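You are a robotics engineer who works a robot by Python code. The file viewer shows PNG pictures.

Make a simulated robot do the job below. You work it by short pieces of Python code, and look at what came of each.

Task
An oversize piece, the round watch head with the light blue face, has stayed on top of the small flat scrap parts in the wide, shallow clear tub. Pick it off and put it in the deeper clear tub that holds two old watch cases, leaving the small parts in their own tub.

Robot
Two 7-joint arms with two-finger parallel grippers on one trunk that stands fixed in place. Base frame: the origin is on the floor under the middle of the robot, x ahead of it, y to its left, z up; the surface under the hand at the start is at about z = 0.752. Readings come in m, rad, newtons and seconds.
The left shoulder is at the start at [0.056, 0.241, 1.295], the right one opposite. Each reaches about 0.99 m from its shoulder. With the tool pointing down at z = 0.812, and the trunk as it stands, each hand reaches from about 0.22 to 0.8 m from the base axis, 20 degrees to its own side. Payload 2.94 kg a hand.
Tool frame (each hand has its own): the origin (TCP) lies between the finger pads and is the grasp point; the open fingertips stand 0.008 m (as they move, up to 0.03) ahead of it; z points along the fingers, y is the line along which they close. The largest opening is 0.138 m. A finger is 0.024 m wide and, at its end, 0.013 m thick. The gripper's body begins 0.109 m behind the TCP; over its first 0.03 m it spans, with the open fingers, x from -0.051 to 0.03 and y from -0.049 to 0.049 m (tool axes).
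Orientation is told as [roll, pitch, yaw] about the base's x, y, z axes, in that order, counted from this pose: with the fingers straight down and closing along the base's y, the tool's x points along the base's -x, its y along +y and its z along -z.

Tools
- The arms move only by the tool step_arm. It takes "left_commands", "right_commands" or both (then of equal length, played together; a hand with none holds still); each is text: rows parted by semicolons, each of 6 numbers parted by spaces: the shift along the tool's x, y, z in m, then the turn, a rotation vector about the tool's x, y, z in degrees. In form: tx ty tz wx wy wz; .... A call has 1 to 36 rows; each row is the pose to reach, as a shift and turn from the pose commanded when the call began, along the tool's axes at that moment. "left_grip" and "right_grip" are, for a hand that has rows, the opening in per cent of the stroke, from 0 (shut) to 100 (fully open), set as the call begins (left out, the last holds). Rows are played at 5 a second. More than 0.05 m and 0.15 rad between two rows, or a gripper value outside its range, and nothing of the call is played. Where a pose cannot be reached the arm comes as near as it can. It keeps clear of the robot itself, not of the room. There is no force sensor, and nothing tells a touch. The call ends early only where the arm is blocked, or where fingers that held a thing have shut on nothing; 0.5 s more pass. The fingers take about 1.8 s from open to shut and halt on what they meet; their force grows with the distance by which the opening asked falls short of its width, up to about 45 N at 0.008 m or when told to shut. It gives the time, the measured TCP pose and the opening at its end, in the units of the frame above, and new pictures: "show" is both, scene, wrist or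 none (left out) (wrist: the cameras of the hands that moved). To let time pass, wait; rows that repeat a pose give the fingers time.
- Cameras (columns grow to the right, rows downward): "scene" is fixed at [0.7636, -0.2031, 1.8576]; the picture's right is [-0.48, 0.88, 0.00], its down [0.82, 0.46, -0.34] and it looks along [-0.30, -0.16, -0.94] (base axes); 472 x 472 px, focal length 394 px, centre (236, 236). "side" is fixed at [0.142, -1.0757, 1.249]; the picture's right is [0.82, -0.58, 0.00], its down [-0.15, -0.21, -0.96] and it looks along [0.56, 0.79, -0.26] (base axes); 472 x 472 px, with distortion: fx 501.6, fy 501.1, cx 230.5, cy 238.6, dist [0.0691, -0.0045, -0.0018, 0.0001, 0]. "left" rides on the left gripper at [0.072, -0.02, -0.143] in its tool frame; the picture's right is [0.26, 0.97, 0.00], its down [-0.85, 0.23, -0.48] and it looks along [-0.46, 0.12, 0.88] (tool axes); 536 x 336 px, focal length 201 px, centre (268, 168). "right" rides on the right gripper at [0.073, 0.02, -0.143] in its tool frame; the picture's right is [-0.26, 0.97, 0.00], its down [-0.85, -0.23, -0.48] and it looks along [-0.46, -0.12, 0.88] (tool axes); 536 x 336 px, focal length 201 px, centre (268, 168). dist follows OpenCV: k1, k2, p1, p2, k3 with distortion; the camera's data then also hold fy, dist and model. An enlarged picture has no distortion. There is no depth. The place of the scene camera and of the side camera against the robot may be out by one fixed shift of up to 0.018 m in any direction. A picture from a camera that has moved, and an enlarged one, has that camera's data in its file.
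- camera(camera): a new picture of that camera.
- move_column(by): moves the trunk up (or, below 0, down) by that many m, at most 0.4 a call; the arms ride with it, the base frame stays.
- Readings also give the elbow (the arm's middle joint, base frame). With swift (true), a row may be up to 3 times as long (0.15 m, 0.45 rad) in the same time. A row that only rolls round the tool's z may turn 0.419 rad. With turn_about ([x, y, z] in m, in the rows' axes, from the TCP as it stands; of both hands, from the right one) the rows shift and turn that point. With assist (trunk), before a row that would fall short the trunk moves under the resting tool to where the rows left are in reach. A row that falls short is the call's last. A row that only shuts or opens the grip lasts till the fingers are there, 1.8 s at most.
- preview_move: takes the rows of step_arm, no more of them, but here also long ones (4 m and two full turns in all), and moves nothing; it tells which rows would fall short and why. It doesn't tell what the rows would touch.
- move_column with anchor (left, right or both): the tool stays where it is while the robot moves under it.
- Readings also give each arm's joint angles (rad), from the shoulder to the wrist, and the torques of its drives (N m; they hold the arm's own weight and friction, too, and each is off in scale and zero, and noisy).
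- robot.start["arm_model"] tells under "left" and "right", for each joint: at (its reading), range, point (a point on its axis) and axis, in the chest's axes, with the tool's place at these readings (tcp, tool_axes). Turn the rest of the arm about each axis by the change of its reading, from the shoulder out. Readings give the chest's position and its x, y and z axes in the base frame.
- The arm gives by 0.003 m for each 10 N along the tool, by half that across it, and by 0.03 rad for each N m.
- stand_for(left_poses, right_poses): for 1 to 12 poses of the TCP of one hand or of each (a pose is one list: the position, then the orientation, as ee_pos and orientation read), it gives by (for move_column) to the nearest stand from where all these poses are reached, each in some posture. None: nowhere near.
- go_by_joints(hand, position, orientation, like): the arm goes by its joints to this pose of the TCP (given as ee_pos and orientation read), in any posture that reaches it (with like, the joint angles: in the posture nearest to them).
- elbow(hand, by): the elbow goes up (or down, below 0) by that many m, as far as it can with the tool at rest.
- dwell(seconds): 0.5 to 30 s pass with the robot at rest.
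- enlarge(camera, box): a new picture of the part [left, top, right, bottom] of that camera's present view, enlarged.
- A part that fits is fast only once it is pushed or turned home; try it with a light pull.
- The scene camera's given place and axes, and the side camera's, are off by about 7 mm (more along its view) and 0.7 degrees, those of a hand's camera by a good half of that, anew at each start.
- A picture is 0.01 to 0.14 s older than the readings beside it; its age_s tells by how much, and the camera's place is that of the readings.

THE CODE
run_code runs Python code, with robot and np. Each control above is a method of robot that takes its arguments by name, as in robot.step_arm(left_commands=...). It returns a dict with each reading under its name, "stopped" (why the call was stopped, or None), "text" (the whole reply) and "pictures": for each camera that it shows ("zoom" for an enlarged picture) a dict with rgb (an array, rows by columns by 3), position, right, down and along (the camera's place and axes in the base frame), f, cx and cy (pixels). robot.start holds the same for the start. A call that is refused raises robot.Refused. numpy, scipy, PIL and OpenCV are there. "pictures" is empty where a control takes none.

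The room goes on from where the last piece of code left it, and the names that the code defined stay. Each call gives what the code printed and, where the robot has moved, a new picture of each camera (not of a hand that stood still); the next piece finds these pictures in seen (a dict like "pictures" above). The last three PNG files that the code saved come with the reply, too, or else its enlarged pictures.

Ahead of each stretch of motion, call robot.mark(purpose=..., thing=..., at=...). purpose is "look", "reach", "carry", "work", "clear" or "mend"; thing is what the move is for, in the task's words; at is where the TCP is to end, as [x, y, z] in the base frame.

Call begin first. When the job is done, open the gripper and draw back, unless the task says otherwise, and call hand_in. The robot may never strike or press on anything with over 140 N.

Request:
begin()

```text
The code runs in /workdir/runs/start0.
t: 0.0
left_ee_pos: [0.4319, -0.0133, 1.2195]
left_orientation: [-0.001, -0.002, -0.001]
left_width: 0.1382
left_joint angles: [1.772, 0.686, -1.108, 1.656, -1.29, 1.777, -1.745]
left_joint torques: [24.73, 7.57, 8.89, -2.79, 1.23, 0.19, -0.32]
left_elbow: [0.4059, 0.3284, 1.3968]
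right_ee_pos: [0.4596, -0.5381, 1.224]
right_orientation: [-0.002, -0.002, -0.001]
right_width: 0.1378
right_joint angles: [1.941, 0.185, 1.637, 1.866, 1.22, 1.747, 1.429]
right_joint torques: [28.52, 5.59, -9.12, -4.37, 1.72, 0.16, 0.23]
right_elbow: [0.4093, -0.1881, 1.4087]
trunk travel left (down, up): [-0.442, 0.292]
chest position: [0.0139, -0.0014, 1.2713]
chest axes: [[0.9993, -0.0002, -0.0379], [0.0002, 1.0, 0.0002], [0.0379, -0.0002, 0.9993]]
at 0 s; pictures: scene, right, left, side
```

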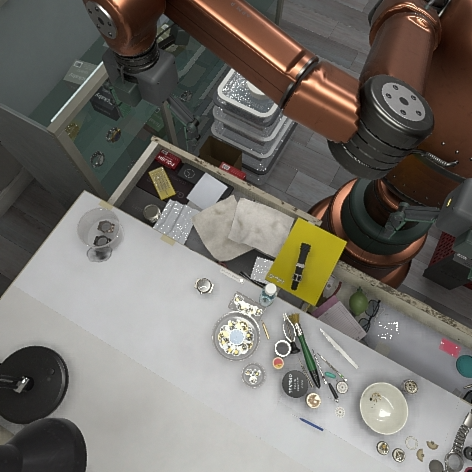

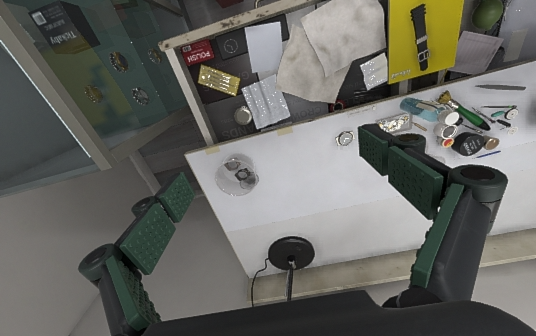

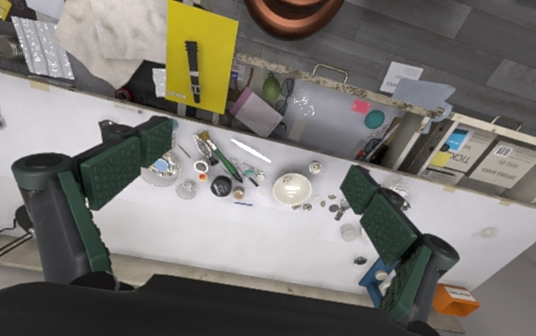

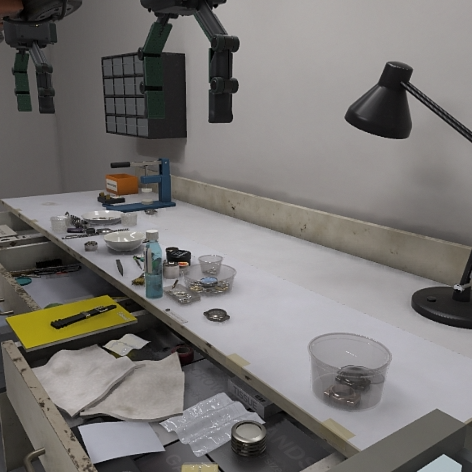

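```python
from PIL import Image
def save(p,name): Image.fromarray(np.asarray(p['rgb']).astype(np.uint8)).save(name)
print(robot.start.keys())
for k,p in robot.start['pictures'].items():
    print(k,{a:b for a,b in p.items() if a!='rgb'})
z1=robot.enlarge(camera='scene',box=[197,295,277,375])['pictures']['zoom']; save(z1,'a.png')
z2=robot.enlarge(camera='side',box=[165,235,245,315])['pictures']['zoom']; save(z2,'b.png')
z3=robot.enlarge(camera='scene',box=[60,195,140,275])['pictures']['zoom']; save(z3,'c.png')
for z in (z1,z2,z3): print({a:b for a,b in z.items() if a!='rgb'}, z['rgb'].shape)
print(robot.start['arm_model'])
```

```text
dict_keys(['stopped', 'text', 't', 'left_ee_pos', 'left_orientation', 'left_width', 'left_joint angles', 'left_joint torques', 'left_elbow', 'right_ee_pos', 'right_orientation', 'right_width', 'right_joint angles', 'right_joint torques', 'right_elbow', 'trunk travel left (down, up)', 'chest position', 'chest axes', 'pictures', 'arm_model'])
scene {'position': array([ 0.7636, -0.2031,  1.8576]), 'right': array([-0.4841,  0.875 ,  0.    ]), 'down': array([ 0.823 ,  0.4554, -0.3395]), 'along': array([-0.297 , -0.1644, -0.9406]), 'f': 394.4, 'cx': 236.0, 'cy': 236.0, 'age_s': 0.07}
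right {'position': array([ 0.3847, -0.5176,  1.3663]), 'right': array([2.599e-01, 9.656e-01, 1.000e-04]), 'down': array([ 0.8494, -0.2287,  0.4756]), 'along': array([ 0.4593, -0.1235, -0.8796]), 'f': 200.7, 'cx': 268.0, 'cy': 168.0, 'age_s': 0.025}
left {'position': array([ 0.359 , -0.0324,  1.3634]), 'right': array([-2.627e-01,  9.649e-01,  3.000e-04]), 'down': array([0.848 , 0.2307, 0.477 ]), 'along': array([ 0.4602,  0.1256, -0.8789]), 'f': 200.7, 'cx': 268.0, 'cy': 168.0, 'age_s': 0.025}
side {'position': array([ 0.142 , -1.0757,  1.249 ]), 'right': array([ 0.8159, -0.5782,  0.    ]), 'down': array([-0.1516, -0.2139, -0.965 ]), 'along': array([ 0.558 ,  0.7874, -0.2622]), 'f': 501.6, 'cx': 230.5, 'cy': 238.6, 'fy': 501.1, 'dist': array([ 0.0691, -0.0045, -0.0018,  0.0001,  0.    ]), 'model': 'radial', 'age_s': 0.07}
{'position': array([ 0.7636, -0.2031,  1.8576]), 'right': array([-0.4841,  0.875 ,  0.    ]), 'down': array([ 0.823 ,  0.4554, -0.3395]), 'along': array([-0.297 , -0.1644, -0.9406]), 'f': 2327.2, 'cx': 230.1, 'cy': -348.1, 'age_s': 0.07} (472, 472, 3)
{'position': array([ 0.142 , -1.0757,  1.249 ]), 'right': array([ 0.8159, -0.5782,  0.    ]), 'down': array([-0.1516, -0.2139, -0.965 ]), 'along': array([ 0.558 ,  0.7874, -0.2622]), 'f': 2956.5, 'cx': 385.9, 'cy': 21.3, 'age_s': 0.07} (472, 472, 3)
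{'position': array([ 0.7636, -0.2031,  1.8576]), 'right': array([-0.4841,  0.875 ,  0.    ]), 'down': array([ 0.823 ,  0.4554, -0.3395]), 'along': array([-0.297 , -0.1644, -0.9406]), 'f': 2327.2, 'cx': 1038.4, 'cy': 241.9, 'age_s': 0.07} (472, 472, 3)
{'left': {'at': [1.77203, 0.68574, -1.10828, 1.65684, -1.29015, 1.77692, -1.7455], 'range': [[-1.15192, 2.96706], [-0.40143, 2.56563], [-2.56563, 2.56563], [0.03491, 2.51327], [-2.86234, 2.86234], [-2.00713, 2.00713], [-3.00197, 3.00197]], 'point': [[0.0196, 0.1751, 0.0001], [0.041, 0.2413, 0.0251], [0.1429, 0.2756, 0.0575], [0.3884, 0.3256, 0.1406], [0.4356, 0.2261, 0.1738], [0.4092, -0.0118, 0.221], [0.4114, -0.0118, 0.166]], 'axis': [[0.0001, -0.9554, -0.2954], [-0.2002, -0.2894, 0.936], [-0.9077, -0.3048, -0.2884], [0.3437, -0.1459, -0.9277], [-0.1617, 0.9639, -0.2115], [0.9841, 0.1736, 0.0387], [-0.0393, 0.0003, 0.9992]], 'slides': [False, False, False, False, False, False, False], 'tcp': [0.4193, -0.0119, -0.0358], 'tool_axes': [[-0.9992, 0.0002, -0.0393], [0.0002, 1.0, -0.0003], [0.0393, -0.0003, -0.9992]]}, 'right': {'at': [1.94028, 0.18535, 1.63694, 1.86541, 1.21929, 1.74725, 1.42942], 'range': [[-1.15192, 2.96706], [-0.40143, 2.56563], [-2.56563, 2.56563], [0.03491, 2.51327], [-2.86234, 2.86234], [-2.00713, 2.00713], [-3.00197, 3.00197]], 'point': [[0.0196, -0.1747, 0.0002], [0.0399, -0.2399, 0.0286], [0.144, -0.2157, 0.0633], [0.3909, -0.1895, 0.153], [0.4042, -0.2995, 0.184], [0.435, -0.5376, 0.2269], [0.4372, -0.5378, 0.172]], 'axis': [[-0.0001, -0.9553, 0.2957], [0.3615, -0.2757, -0.8907], [0.9263, 0.2153, 0.3092], [0.3536, -0.2132, -0.9108], [-0.1444, -0.9745, 0.172], [0.9894, -0.1398, 0.0389], [0.039, -0.002, -0.9992]], 'slides': [False, False, False, False, False, False, False], 'tcp': [0.445, -0.5382, -0.0299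], 'tool_axes': [[-0.9992, -0.001, -0.039], [-0.001, 1.0, -0.0021], [0.039, -0.002, -0.9992]]}}
at 0 s; pictures: a.png, b.png, c.png
```

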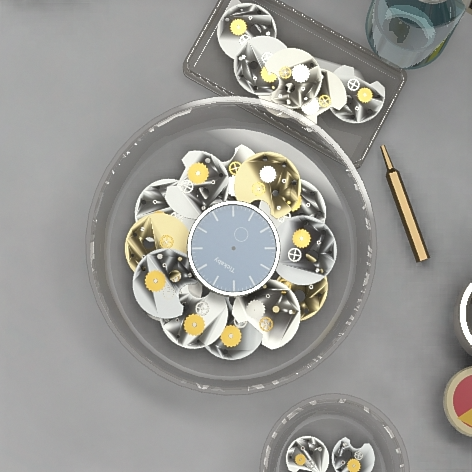

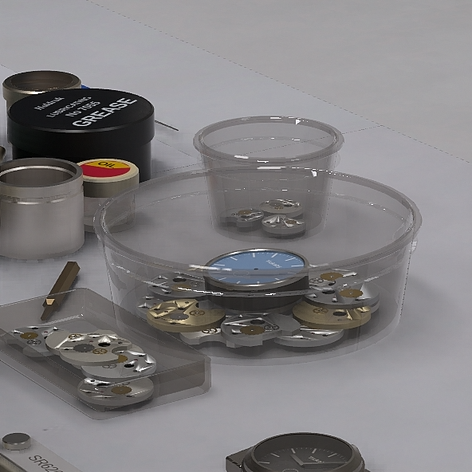

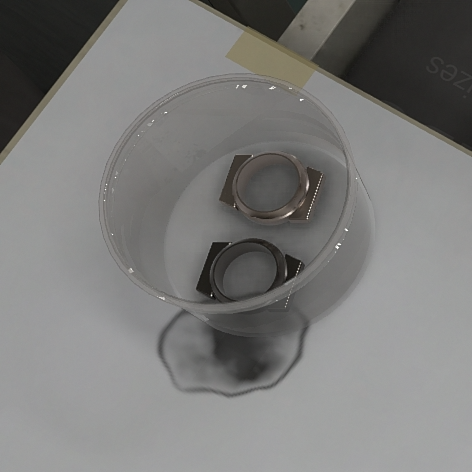

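```python
def ray(p,u,v):
    d=np.array(p['along'])+np.array(p['right'])*(u-p['cx'])/p['f']+np.array(p['down'])*(v-p['cy'])/p.get('fy',p['f'])
    return np.array(p['position']),d/np.linalg.norm(d)
def atz(p,u,v,z):
    o,d=ray(p,u,v); return o+d*(z-o[2])/d[2]
def tri(*rs):
    A=np.zeros((3,3));b=np.zeros(3)
    for o,d in rs:
        M=np.eye(3)-np.outer(d,d);A+=M;b+=M@o
    x=np.linalg.solve(A,b)
    return x,[np.linalg.norm(np.cross(x-o,d)) for o,d in rs]
def proj(p,X):
    d=np.array(X)-p['position']; z=d@p['along']
    return np.array([p['cx']+p['f']*(d@p['right'])/z,p['cy']+p.get('fy',p['f'])*(d@p['down'])/z]).T
np.set_printoptions(precision=4,suppress=True)
print(tri(ray(z1,233.5,248),ray(z2,256,268)))
z4=robot.enlarge(camera='side',box=[300,320,400,420])['pictures']['zoom']; save(z4,'a.png')
z5=robot.enlarge(camera='left',box=[120,140,210,196])['pictures']['zoom']; save(z5,'b.png')
z6=robot.enlarge(camera='right',box=[192,145,282,201])['pictures']['zoom']; save(z6,'c.png')
for z in (z4,z5,z6): print({a:b for a,b in z.items() if a!='rgb'}, z['rgb'].shape)
```

```text
(array([ 0.6787, -0.2449,  0.8898]), [np.float64(0.003596154986352351), np.float64(0.0035961549863522077)])
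{'position': array([ 0.142 , -1.0757,  1.249 ]), 'right': array([ 0.8159, -0.5782,  0.    ]), 'down': array([-0.1516, -0.2139, -0.965 ]), 'along': array([ 0.558 ,  0.7874, -0.2622]), 'f': 2384.8, 'cx': -327.2, 'cy': -384.7, 'age_s': 0.07} (472, 472, 3)
{'position': array([ 0.359 , -0.0324,  1.3634]), 'right': array([-0.2627,  0.9649,  0.0003]), 'down': array([0.848 , 0.2307, 0.477 ]), 'along': array([ 0.4602,  0.1256, -0.8789]), 'f': 1195.4, 'cx': 881.4, 'cy': 168.0, 'age_s': 0.025} (336, 536, 3)
{'position': array([ 0.3847, -0.5176,  1.3663]), 'right': array([0.2599, 0.9656, 0.0001]), 'down': array([ 0.8494, -0.2287,  0.4756]), 'along': array([ 0.4593, -0.1235, -0.8796]), 'f': 1195.4, 'cx': 452.6, 'cy': 138.2, 'age_s': 0.025} (336, 536, 3)
at 0 s; pictures: a.png, b.png, c.png
```

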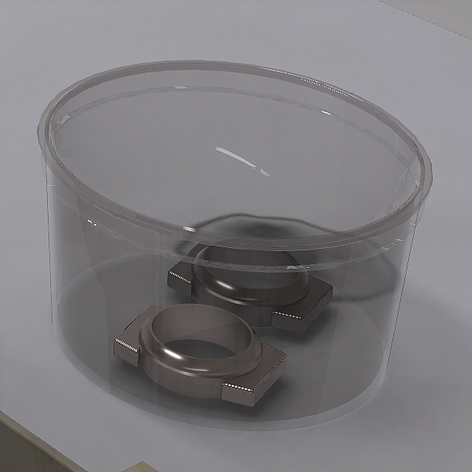

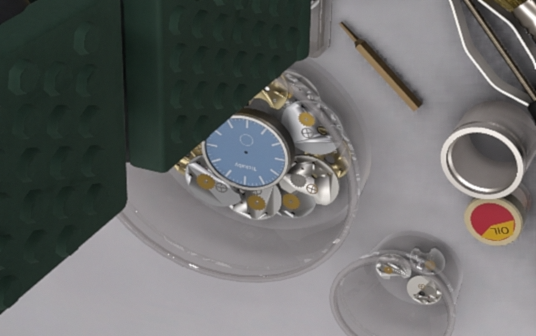

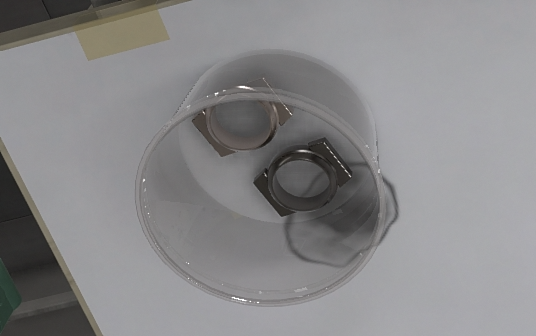

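```python
print(tri(ray(z1,233.5,248),ray(z2,256,268),ray(z5,245.5,152)))
print(tri(ray(z1,233.5,248),ray(z5,245.5,152)))
print(tri(ray(z2,256,268),ray(z5,245.5,152)))
print('cases', tri(ray(z3,269,185),ray(z4,201,331),ray(z6,241,118)), tri(ray(z3,247,270),ray(z6,304,180)))
from scipy.optimize import least_squares
def fitcircle(obs,x0):
    def res(x):
        r=[]
        for p,pts in obs:
            for u,v in pts:
                X=atz(p,u,v,x[2]); r.append(np.hypot(X[0]-x[0],X[1]-x[1])-x[3])
        return r
    s=least_squares(res,x0); return s.x,np.abs(s.fun).max()
deep=[(z3,[(98,205),(240,73),(357,180),(220,314),(130,275),(320,100),(135,118)]),(z4,[(38,135),(190,60),(433,175),(280,250),(120,215),(350,92)]),(z6,[(136,195),(255,88),(385,200),(265,306),(175,272)])]
print('deep rim',fitcircle(deep,[.55,-.6,.93,.055]))
shal=[(z1,[(88,245),(232,96),(377,245),(235,395),(128,140)]),(z2,[(93,220),(260,165),(422,220),(260,296)]),(z5,[(240,282),(360,180),(150,245)])]
print('shallow rim',fitcircle(shal,[.68,-.245,.9,.06]))
print('head',fitcircle([(z1,[(187,248),(280,248),(233.5,200),(233.5,297)]),(z2,[(204,268),(309,268),(256,249),(256,287)])],[.68,-.245,.89,.02]))
z7=robot.enlarge(camera='right',box=[320,100,410,156])['pictures']['zoom']; save(z7,'a.png')
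z8=robot.enlarge(camera='side',box=[188,260,228,300])['pictures']['zoom']; save(z8,'b.png')
z9=robot.enlarge(camera='scene',box=[180,250,320,390])['pictures']['zoom']; save(z9,'c.png')
```

```text
(array([ 0.678 , -0.244 ,  0.8878]), [np.float64(0.004610637247801968), np.float64(0.003167592276833683), np.float64(0.002633495547612518)])
(array([ 0.6811, -0.2469,  0.8786]), [np.float64(0.0005574005421376649), np.float64(0.0005574005421377847)])
(array([ 0.6754, -0.2422,  0.8892]), [np.float64(0.0009542786477612772), np.float64(0.0009542786477610825)])
cases (array([ 0.6008, -0.6814,  0.8852]), [np.float64(0.005830589744518281), np.float64(0.001359707250952824), np.float64(0.006101836436137544)]) (array([ 0.6374, -0.6616,  0.8944]), [np.float64(0.006451347823645903), np.float64(0.006451347823646258)])
deep rim (array([ 0.6186, -0.6729,  0.9312,  0.0544]), np.float64(0.009095676415015547))
shallow rim (array([ 0.6768, -0.2449,  0.9057,  0.0602]), np.float64(0.01056581671377179))
head (array([ 0.6788, -0.2449,  0.8902,  0.0192]), np.float64(0.004013159541221799))
at 0 s; pictures: a.png, b.png, c.png
```

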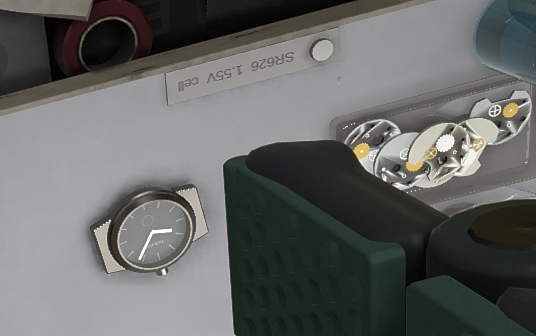

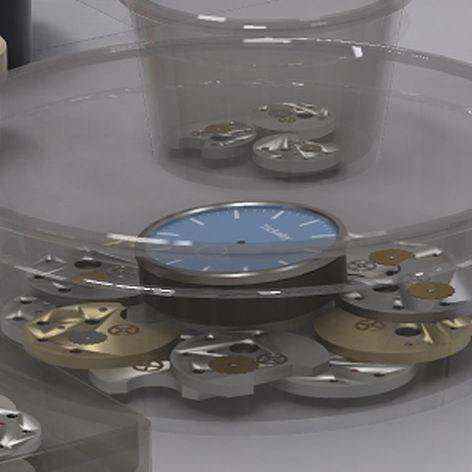

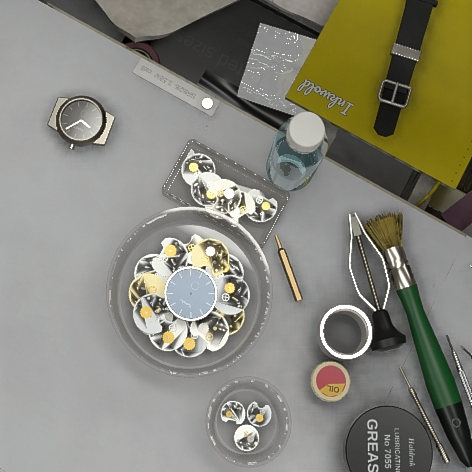

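```python
z10=robot.enlarge(camera='scene',box=[215,316,257,358])['pictures']['zoom']
def up(p,name,s=2,box=None):
    im=Image.fromarray(np.asarray(p['rgb']).astype(np.uint8))
    if box: im=im.crop(box)
    im.resize((im.width*s,im.height*s),Image.LANCZOS).save(name)
up(z10,'a.png'); up(z2,'b.png',4,(120,220,400,380))
H=tri(ray(z1,233.5,248),ray(z8,241,242))[0]; print(H)
for n,a,b in [('A',(198,173),(233,365)),('B',(268,174),(90,338)),('C',(301,238),(90,278)),('G',(155,281),(430,290)),('F',(193,331),(392,257)),('Hw',(166,241),(397,321))]:
    x,e=tri(ray(z1,*a),ray(z8,*b)); print(n,(x-H)*1000,e[0])
z11=robot.enlarge(camera='side',box=[120,0,260,140])['pictures']['zoom']; up(z11,'c.png')
```

```text
[ 0.6787 -0.2449  0.8896]
A [-20.0248 -27.9645  -9.9026] 0.0034823392805753413
B [-33.5245  -2.6233  -9.9392] 0.003254742373440113
C [-17.8756  21.8646  -9.6378] 0.0038047117104777635
G [ 25.9914 -21.7123  -7.9228] 0.003919234824390622
F [ 34.7603   1.6675 -10.5987] 0.004722647775849906
Hw [ 12.0826 -27.1451  -9.0385] 0.0013444348337395525
at 0 s; pictures: a.png, b.png, c.png
```

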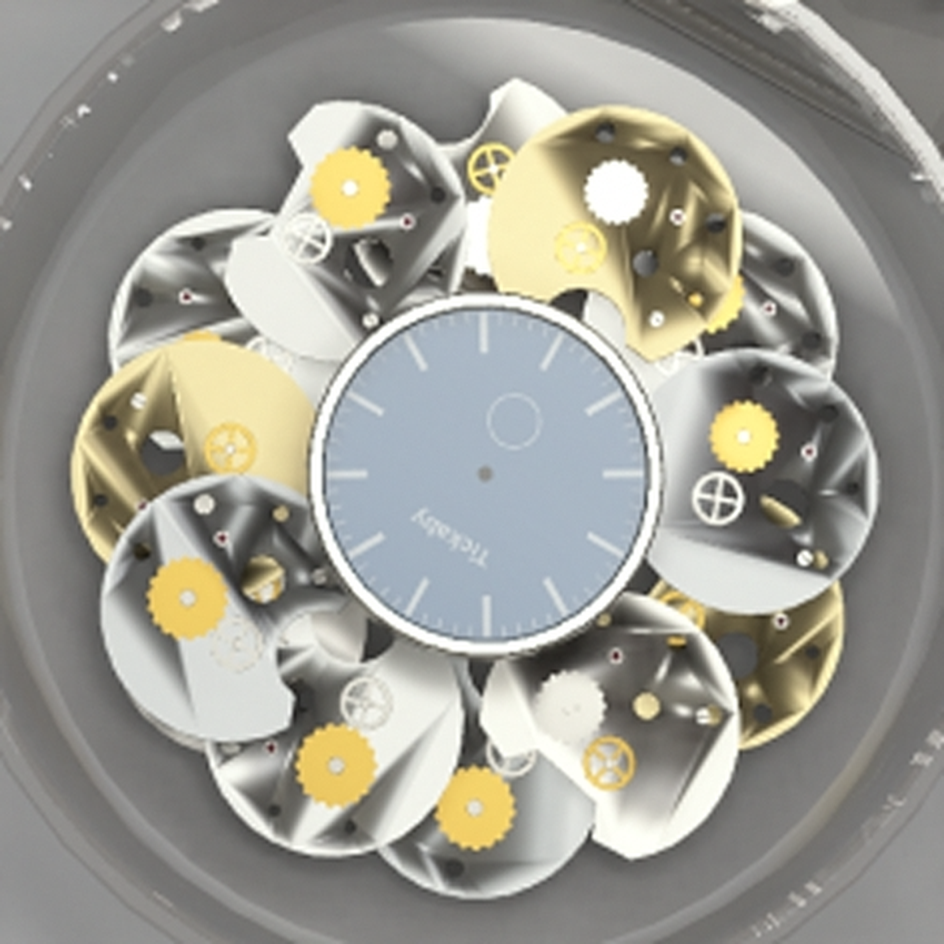

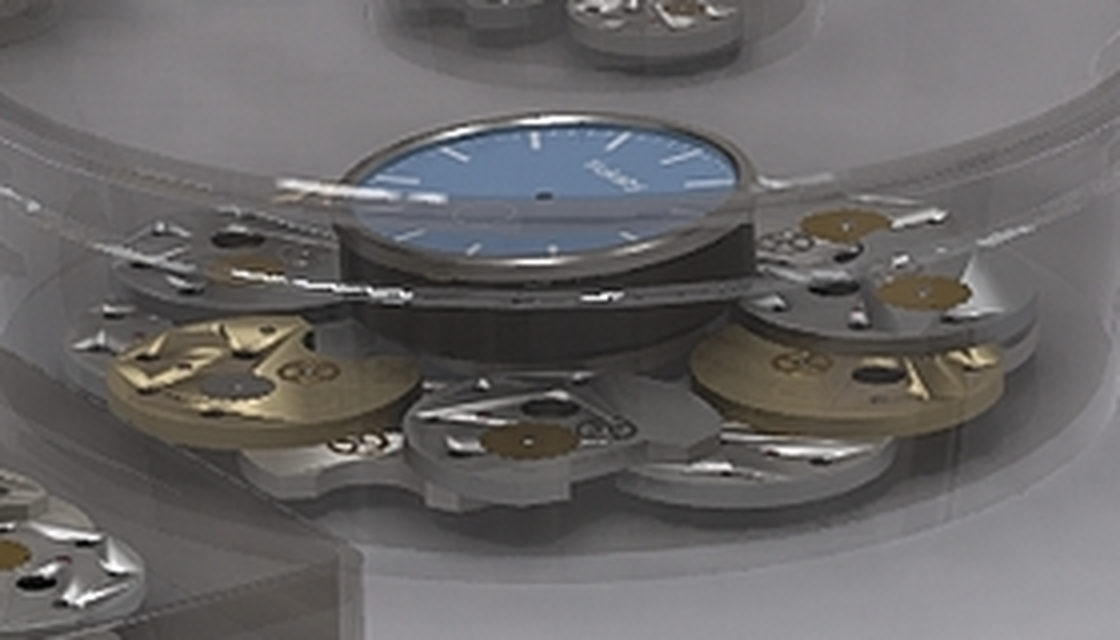

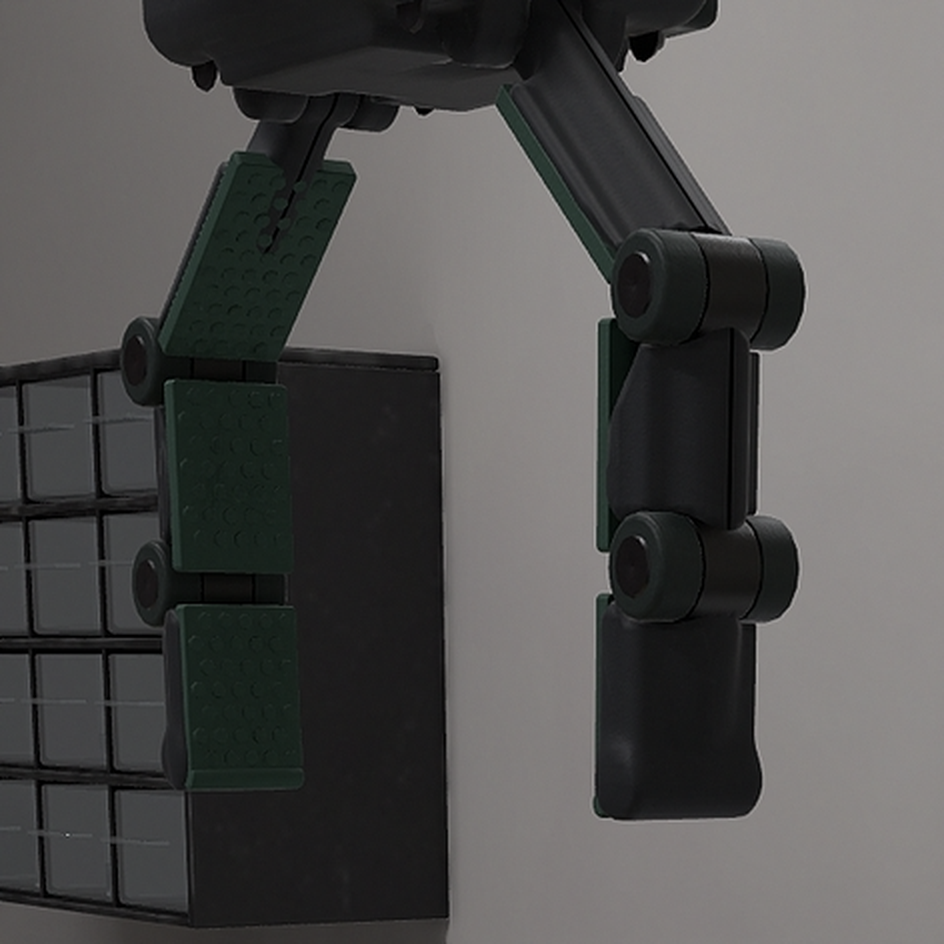

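```python
S=robot.start['pictures']
print('bottle top',tri(ray(z9,306,131),ray(S['side'],152,232)))
print('lamp top',tri(ray(S['scene'],5,460),ray(S['side'],398,66)))
print('lamp base',tri(ray(S['scene'],28,384),ray(S['side'],458,298)))
for uv in [(345,118),(380,133),(410,130)]:
    for uv2 in [(50,420),(86,460),(55,455)]:
        print(uv,uv2,tri(ray(S['scene'],*uv2),ray(S['side'],*uv)))
from scipy.spatial.transform import Rotation as Rot
R0=np.diag([-1.,1,-1])
def Rof(o): return Rot.from_euler('xyz',o).as_matrix()@R0
st=robot.start
P=np.array(st['right_ee_pos']);R=Rof(st['right_orientation'])
for sy in (1,-1):
    for sx in (1,-1):
        X=P+R@np.array([sx*.012,sy*.069,.008]); print(sx,sy,proj(z11,X)*2,proj(S['right'],X))
def rows(pts,P,R):
    return '; '.join(' '.join('%.5f'%v for v in list(R.T@(np.array(p)-P))+[0,0,0]) for p in pts)
print(robot.preview_move(right_commands=rows([[.678,-.244,1.0],[.678,-.244,.91],[.678,-.244,1.0],[.62,-.67,1.0],[.62,-.67,.915],[.62,-.67,1.08]],P,R))['text'])
```

```text
bottle top (array([ 0.5631, -0.2244,  1.0069]), [np.float64(0.002919892435166148), np.float64(0.0029198924351663135)])
lamp top (array([ 0.9922, -0.4172,  1.3107]), [np.float64(0.013688561733632518), np.float64(0.013688561733632367)])
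lamp base (array([ 1.0009, -0.6085,  0.8966]), [np.float64(0.0044932923925891976), np.float64(0.004493292392589337)])
(345, 118) (50, 420) (array([ 0.9271, -0.3933,  1.2287]), [np.float64(0.02297603581902907), np.float64(0.022976035819029003)])
(345, 118) (86, 460) (array([ 0.962 , -0.336 ,  1.2183]), [np.float64(0.0021482352039261425), np.float64(0.0021482352039259908)])
(345, 118) (55, 455) (array([ 0.9607, -0.3611,  1.2267]), [np.float64(0.02160396153685582), np.float64(0.021603961536855513)])
(380, 133) (50, 420) (array([ 0.9569, -0.4268,  1.1902]), [np.float64(0.002720721750469378), np.float64(0.0027207217504690994)])
(380, 133) (86, 460) (array([ 0.995 , -0.3675,  1.1785]), [np.float64(0.02692615799806654), np.float64(0.026926157998066372)])
(380, 133) (55, 455) (array([ 0.9947, -0.3937,  1.1864]), [np.float64(0.005447567973165429), np.float64(0.005447567973165458)])
(410, 130) (50, 420) (array([ 0.9755, -0.4511,  1.1863]), [np.float64(0.029161610162721303), np.float64(0.02916161016272129)])
(410, 130) (86, 460) (array([ 1.0136, -0.3926,  1.1762]), [np.float64(0.05556772550672722), np.float64(0.055567725506727096)])
(410, 130) (55, 455) (array([ 1.0147, -0.4185,  1.1825]), [np.float64(0.0332493166479847), np.float64(0.033249316647984695)])
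1 1 [219.5737 853.7754] [349.6602 130.3237]
-1 1 [329.551 849.972] [351.7669 157.4537]
1 -1 [610.1676 887.343 ] [186.2069 170.827 ]
-1 -1 [732.1641 882.0037] [197.9312 193.0449]
right hand would fall short: row 1, 2, 3, 4 (row 1: the arm would meet the other arm; short by 0.065 m and 0.0 rad; another posture of the arm reaches the last pose; with assist the robot looks for a place from which the rows are in reach)
at 0 s; pictures: scene, side
```

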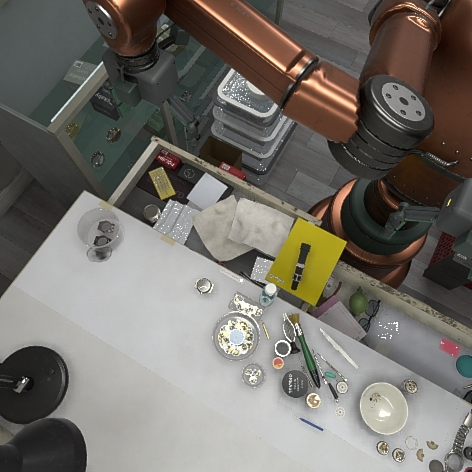

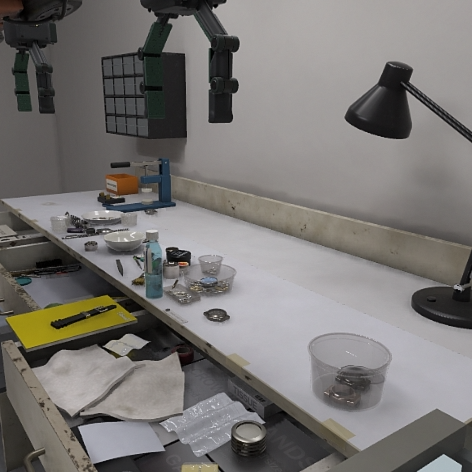

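```python
PL=np.array(st['left_ee_pos']);RL=Rof(st['left_orientation'])
way=[[.678,-.244,1.0],[.678,-.244,.91],[.678,-.244,1.0],[.62,-.67,1.0],[.62,-.67,.915],[.62,-.67,1.08]]
for d in [(0,.05,0),(0,.1,0),(0,.15,0),(0,.2,0),(0,.25,0)]:
    r=robot.preview_move(right_commands=rows(way,P,R),left_commands=rows([PL+d]*len(way),PL,RL)); print(d,r['text'])
print(r.keys())
print(robot.stand_for(right_poses=[w+[0,0,0] for w in way])['text'])
```

```text
(0, 0.05, 0) every row is in reach
(0, 0.1, 0) every row is in reach
(0, 0.15, 0) every row is in reach
(0, 0.2, 0) every row is in reach
(0, 0.25, 0) every row is in reach
dict_keys(['stopped', 'text', 'every row is in reach', 'pictures'])
by: None
at 0 s; pictures: scene, side
```

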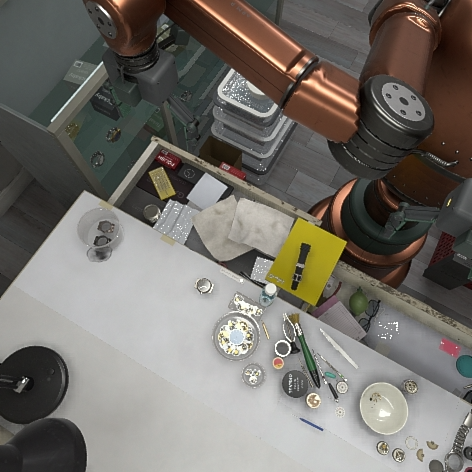

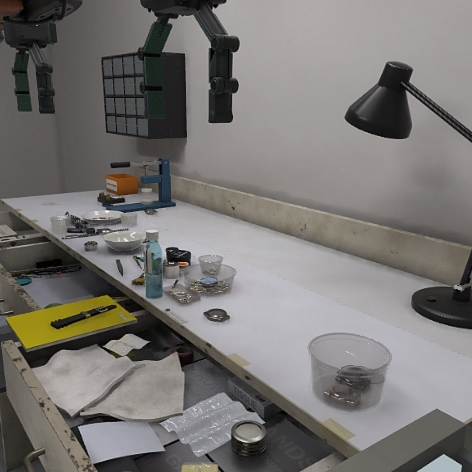

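```python
for d in [(0,0,0),(0,.02,0)]:
    r=robot.preview_move(right_commands=rows(way,P,R),left_commands=rows([PL+d]*len(way),PL,RL)); print(d,r['text'])
for w in way: print(w,robot.stand_for(right_poses=[w+[0,0,0]])['text'])
for e in [0,.005,.01,.02,.03]:
    w2=[[.678,-.244,1.0],[.678,-.244,.91],[.678,-.244,1.0],[.62+e,-.67-e,1.0],[.62+e,-.67-e,.91]]
    r=robot.preview_move(right_commands=rows(w2,P,R),left_commands=rows([PL+(0,.12,0)]*len(w2),PL,RL)); print(e,r['text'])
```

```text
(0, 0, 0) right hand would fall short: row 1, 2, 3, 4 (row 1: the arm would meet the other arm; short by 0.065 m and 0.0 rad; another posture of the arm reaches the last pose; with assist the robot looks for a place from which the rows are in reach)
(0, 0.02, 0) right hand would fall short: row 1, 2, 3 (row 1: the arm would meet the other arm; short by 0.034 m and 0.0 rad; another posture of the arm reaches the last pose; with assist the robot looks for a place from which the rows are in reach)
[0.678, -0.244, 1.0] by: -0.2
[0.678, -0.244, 0.91] by: -0.2
[0.678, -0.244, 1.0] by: -0.2
[0.62, -0.67, 1.0] by: -0.2
[0.62, -0.67, 0.915] by: -0.3
[0.62, -0.67, 1.08] by: None
0 left hand would fall short: row 1 (row 1: the arm would meet the other arm; short by 0.074 m and 0.0 rad; another posture of the arm reaches the last pose; with assist the robot looks for a place from which the rows are in reach)
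0.005 left hand would fall short: row 1 (row 1: the arm would meet the other arm; short by 0.074 m and 0.0 rad; another posture of the arm reaches the last pose; with assist the robot looks for a place from which the rows are in reach)
0.01 left hand would fall short: row 1 (row 1: the arm would meet the other arm; short by 0.074 m and 0.0 rad; another posture of the arm reaches the last pose; with assist the robot looks for a place from which the rows are in reach)
0.02 right hand would fall short: row 5 (row 5: the arm is stretched; short by 0.045 m and 0.0 rad; the last pose is in reach with the trunk moved by -0.05 m; with assist the robot looks for a place from which the rows are in reach)
0.03 right hand would fall short: row 4, 5 (row 4: the arm is stretched; short by 0.024 m and 0.0 rad; the last pose is in reach with the trunk moved by -0.1 m; with assist the robot looks for a place from which the rows are in reach)
at 0 s; pictures: scene, side
```

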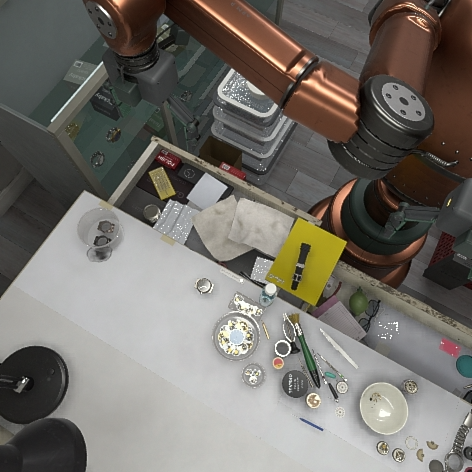

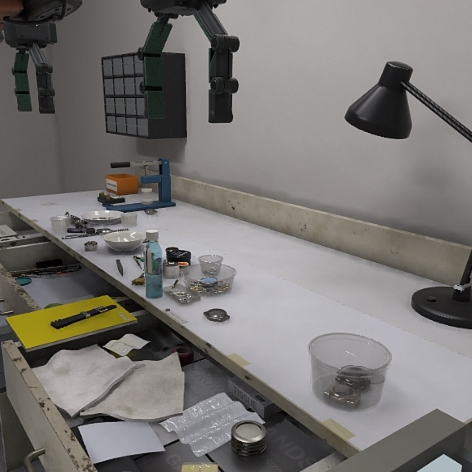

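```python
from scipy.special import comb
def bez(C,n,ease=True):
    C=np.array(C,float);k=len(C)-1;t=np.linspace(0,1,600)
    B=sum(comb(k,i)*((t**i)*(1-t)**(k-i))[:,None]*C[i] for i in range(k+1))
    s=np.r_[0,np.cumsum(np.linalg.norm(np.diff(B,axis=0),axis=1))]
    u=np.arange(1,n+1)/n
    if ease: u=(1-np.cos(np.pi*u))/2
    return np.array([np.interp(u*s[-1],s,B[:,j]) for j in range(3)]).T
hov=np.array([.677,-.244,.965])
N=18
pr=bez([P,[.60,-.36,1.17],[.677,-.244,1.09],hov],N)
print(np.linalg.norm(np.diff(pr,axis=0),axis=1).max())
for dy in (.10,.12,.15,.18):
    pl=bez([PL,PL+(0,dy,0)],12); pl=np.vstack([pl,[pl[-1]]*(N-12)])
    ex=[[.678,-.244,.908],[.678,-.244,.99],[.62,-.67,.99],[.62,-.67,.91],[.62,-.67,1.03]]
    r=robot.preview_move(right_commands=rows(list(pr)+ex,P,R),left_commands=rows(list(pl)+[pl[-1]]*len(ex),PL,RL)); print(dy,r['text'])
```

```text
0.041740833229915224
0.1 every row is in reach
0.12 every row is in reach
0.15 every row is in reach
0.18 every row is in reach
at 0 s; pictures: scene, side
```

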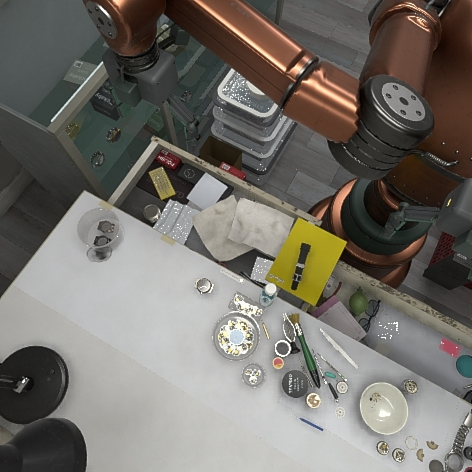

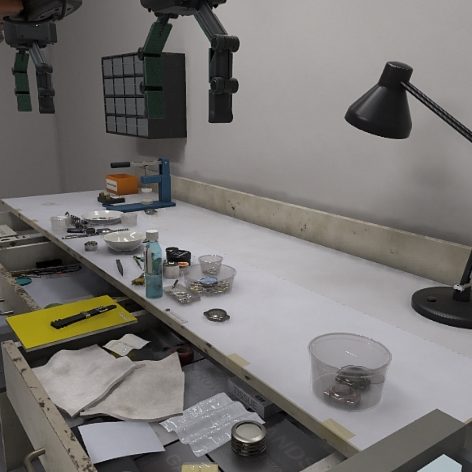

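```python
pl=bez([PL,PL+(0,.12,0)],12); pl=np.vstack([pl,[pl[-1]]*(N-12)])
robot.mark(purpose='reach',thing='round watch head with the light blue face',at=hov.tolist())
r1=robot.step_arm(right_commands=rows(pr,P,R),left_commands=rows(pl,PL,RL),right_grip=39,show='both')
print(r1['text'])
h1=r1['pictures']['right']; print({a:b for a,b in h1.items() if a!='rgb'})
c=proj(h1,[.678,-.244,.888]);print(c)
y1=robot.enlarge(camera='right',box=[int(c[0]-70),int(c[1]-40),int(c[0]+70),int(c[1]+48)])['pictures']['zoom']; up(y1,'a.png')
y2=robot.enlarge(camera='side',box=[165,225,245,305])['pictures']['zoom']; up(y2,'b.png')
```

```text
t: 4.1
left_ee_pos: [0.4313, 0.1075, 1.2189]
left_orientation: [-0.001, 0.0, -0.001]
left_width: 0.1382
left_joint angles: [1.696, 1.009, -1.107, 1.841, -1.241, 1.766, -1.892]
left_joint torques: [22.14, 5.64, 9.37, -2.99, 1.18, 0.04, -0.29]
left_elbow: [0.3586, 0.441, 1.3994]
right_ee_pos: [0.6739, -0.2423, 0.9645]
right_orientation: [0.0, -0.001, -0.001]
right_width: 0.0533
right_joint angles: [1.696, -0.319, 1.937, 1.475, 1.667, 1.491, 2.288]
right_joint torques: [34.85, 12.82, -8.88, 0.33, 1.9, 0.06, 0.11]
right_elbow: [0.3754, -0.046, 1.2535]
left joints allow a turn about the tool's z of: [1.047, -5.411]
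right joints allow a turn about the tool's z of: [0.698, -5.236]
trunk travel left (down, up): [-0.442, 0.292]
chest position: [0.0129, 0.0013, 1.2725]
chest axes: [[0.9993, 0.0, -0.0373], [0.0, 1.0, -0.0001], [0.0373, 0.0001, 0.9993]]
{'position': array([ 0.6031, -0.2238,  1.1079]), 'right': array([ 0.2625,  0.965 , -0.0005]), 'down': array([ 0.8493, -0.2307,  0.4749]), 'along': array([ 0.4581, -0.125 , -0.8801]), 'f': 200.7, 'cx': 268.0, 'cy': 168.0, 'age_s': 0.044}
[268.2424 136.4992]
at 4 s; pictures: scene, right, left, side, a.png, b.png
```

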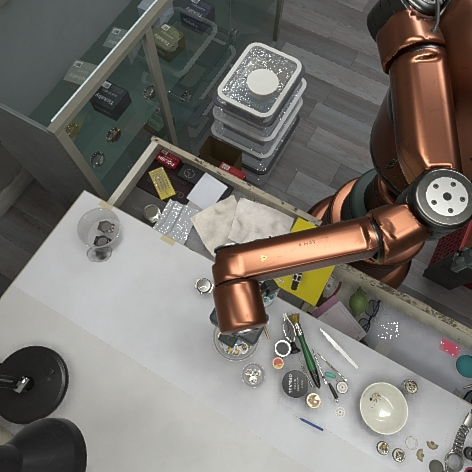

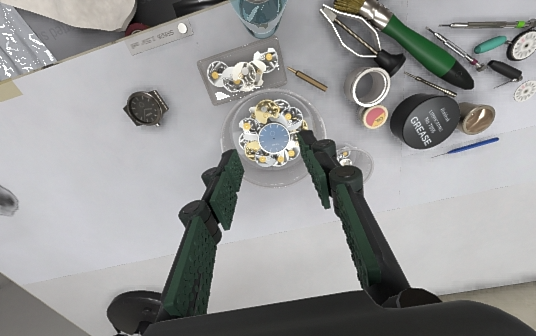

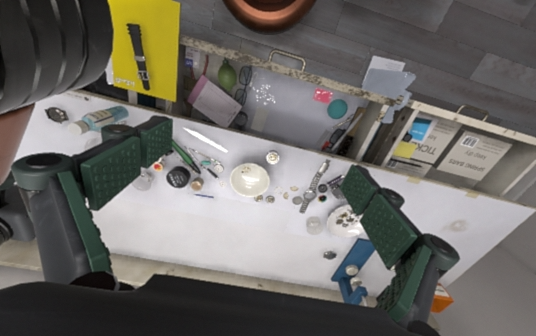

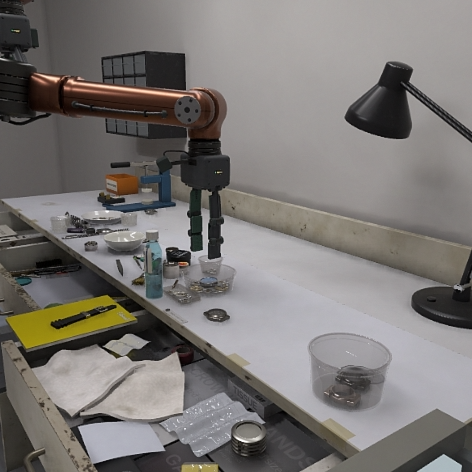

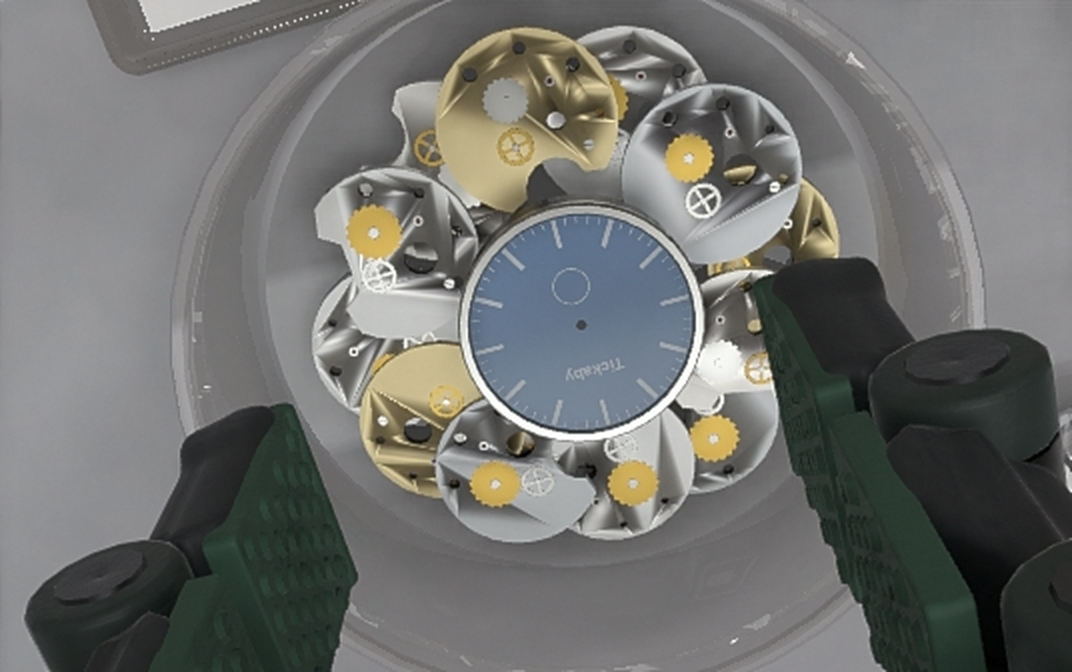

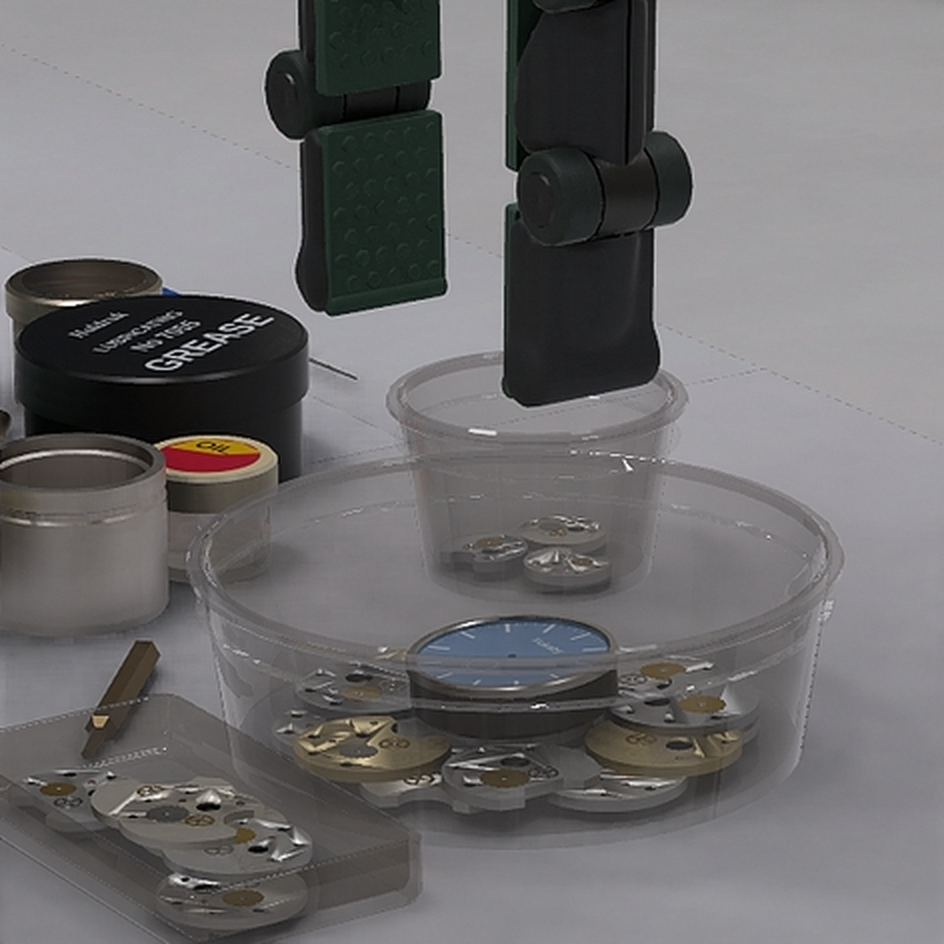

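```python
def T(a,b,pa=None,pb=None): return tri(ray(pa or y1,a[0]/2,a[1]/2),ray(pb or y2,b[0]/2,b[1]/2))
Hc,e=T((581,325),(512,655));print('head',Hc,e)
Fp,e=T((753,281),(331,315));print('F+y',Fp,e)
Fm,e=T((291,404),(503,392));print('F-y',Fm,e)
print('F+y +x corner',atz(y2,223,147.5,atz(y2,165.5,157.5,Fp[2])[2])-atz(y2,165.5,157.5,Fp[2]))
mid=(Fp+Fm)/2+[.012,0,0]; print('mid',mid,'head-mid',Hc-mid)
for n,a,b in [('A',(373,233),(504,778)),('B',(506,98),(359,751)),('C',(689,158),(359,692)),('G',(495,484),(702,704)),('F',(633,483),(663,671)),('Hw',(446,401),(641,740))]:
    x,e=T(a,b); print(n,(x-Hc)*1000,e[0])
for u,v in [(459,325),(704,320),(581,442),(581,205)]:
    print(atz(y1,u/2,v/2,Hc[2])-atz(y1,581/2,325/2,Hc[2]))
# D and E via scene (z10) + hand, and left cam
H2=tri(ray(z10,485/2,473/2),ray(y1,581/2,325/2))[0];print(H2)
for n,a,b in [('A',(373,233),(350,188)),('B',(506,98),(616,191)),('C',(689,158),(744,436)),('G',(495,484),(187,598)),('F',(633,483),(336,765)),('E',(713,438),(475,807)),('D',(720,362),(572,708)),('Dj',(720,320),(616,656)),('Hw',(446,401),(230,449))]:
    x,e=T(a,b,y1,z10); print(n,(x-H2)*1000,e[0])
y3=robot.enlarge(camera='side',box=[135,140,255,260])['pictures']['zoom']; up(y3,'a.png')
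```

```text
head [ 0.6807 -0.2377  0.8878] [np.float64(0.0014971466369374051), np.float64(0.0014971466369373106)]
F+y [ 0.6586 -0.2146  0.9492] [np.float64(0.001580394359876148), np.float64(0.0015803943598763092)]
F-y [ 0.6599 -0.2677  0.9483] [np.float64(0.0010831250219487383), np.float64(0.0010831250219489259)]
F+y +x corner [ 0.0232 -0.0012  0.    ]
mid [ 0.6713 -0.2411  0.9488] head-mid [ 0.0095  0.0034 -0.061 ]
A [-19.3203 -27.6266 -10.3023] 0.0017818743374041742
B [-33.3973  -2.4605 -10.2545] 0.0016642445200071457
C [-18.1894  21.7344  -9.7181] 0.002011657069233415
G [ 26.2259 -21.2495  -8.4025] 0.001334384127123405
F [ 32.8216   0.7032 -10.1177] 0.0013713749067637724
Hw [ 10.6597 -25.0866 -10.6304] 0.001475654269101769
[-0.0048 -0.0178  0.    ]
[0.0041 0.0181 0.    ]
[ 0.0188 -0.0048  0.    ]
[-0.0178  0.0046  0.    ]
[ 0.6819 -0.2426  0.8883]
A [-19.3509 -28.199  -13.067 ] 0.0043626685435366455
B [-33.5895  -2.4532  -9.4302] 0.004248740819444396
C [-18.0765  21.7549  -5.7897] 0.003928683775964825
G [ 26.5405 -21.7946 -10.49  ] 0.0046474396284087
F [ 33.1502   0.5063 -10.8225] 0.0045355978964000745
E [ 29.3025  15.3128 -11.5446] 0.0043483809783845286
D [15.472  19.3313 -8.7481] 0.004165391410416748
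Dj [ 8.4851 20.8238 -8.3048] 0.004120554122378083
Hw [ 10.8127 -25.6764 -12.855 ] 0.004591287673493973
at 4 s; pictures: a.png
```

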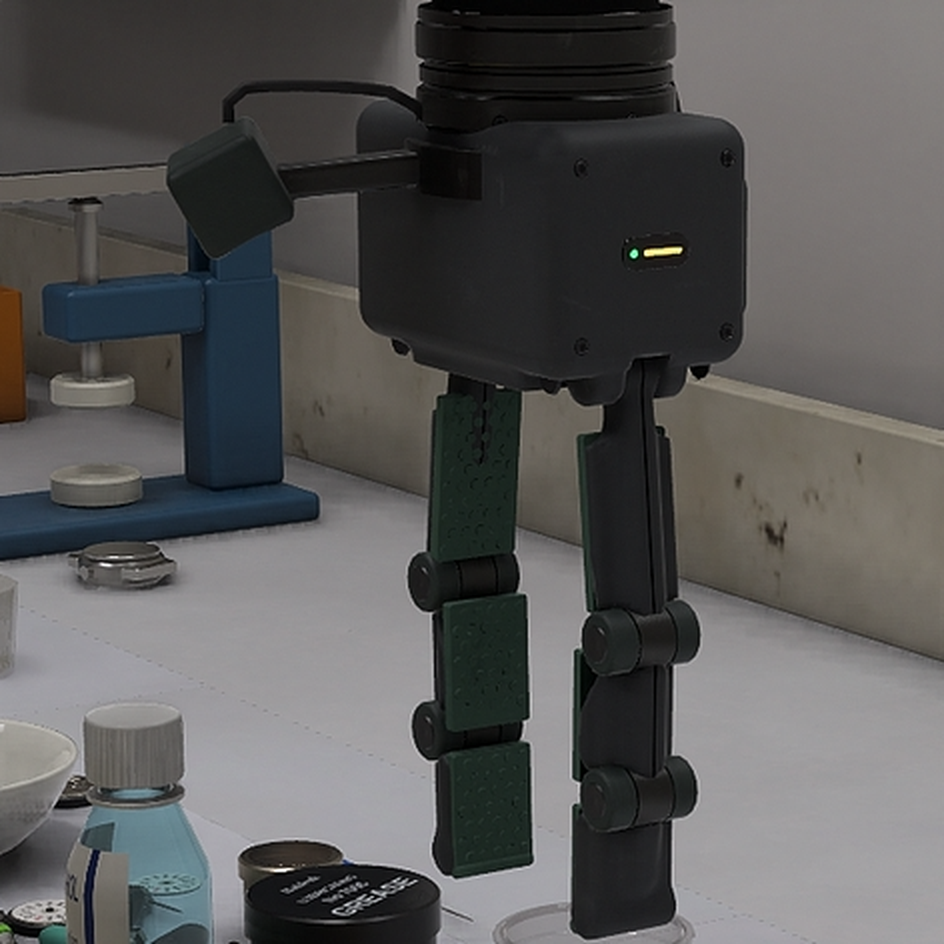

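```python
cur=hov.copy()
def go(pts,**k):
    global cur
    r=robot.step_arm(right_commands=rows(pts,cur,R),**k); cur=np.array(pts[-1],float); print(r['stopped']); print(r['text']); return r
g=hov+[.0093,.0032,-.067]
robot.mark(purpose='reach',thing='round watch head with the light blue face',at=g.tolist())
r2=go(bez([cur,[g[0],g[1],cur[2]-.015],[g[0],g[1],cur[2]-.035],g],8),show='both')
h2=r2['pictures']['right'];print(h2['position']-h1['position'])
y4=robot.enlarge(camera='right',box=[198,106,338,194])['pictures']['zoom']; up(y4,'a.png')
y5=robot.enlarge(camera='side',box=[168,235,248,315])['pictures']['zoom']; up(y5,'b.png')
```

```text
None
t: 6.1
left_ee_pos: [0.4316, 0.1077, 1.2194]
left_orientation: [-0.001, -0.002, -0.001]
left_width: 0.1382
left_joint angles: [1.7, 1.009, -1.105, 1.838, -1.237, 1.772, -1.892]
left_joint torques: [22.42, 5.25, 9.77, -2.03, 1.21, 0.04, -0.23]
left_elbow: [0.3571, 0.4356, 1.3976]
right_ee_pos: [0.6839, -0.2408, 0.8983]
right_orientation: [-0.002, -0.002, -0.001]
right_width: 0.0533
right_joint angles: [1.613, -0.3, 1.984, 1.372, 1.702, 1.381, 2.335]
right_joint torques: [34.89, 11.11, -8.9, 0.24, 1.83, 0.04, 0.11]
right_elbow: [0.3795, -0.0622, 1.2232]
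right joints allow a turn about the tool's z of: [0.524, -5.411]
trunk travel left (down, up): [-0.442, 0.292]
chest position: [0.0137, -0.0001, 1.2712]
chest axes: [[0.9993, 0.0, -0.0381], [0.0, 1.0, -0.0001], [0.0381, 0.0001, 0.9993]]
[ 0.0084  0.0033 -0.0668]
at 6 s; pictures: scene, right, side, a.png, b.png
```

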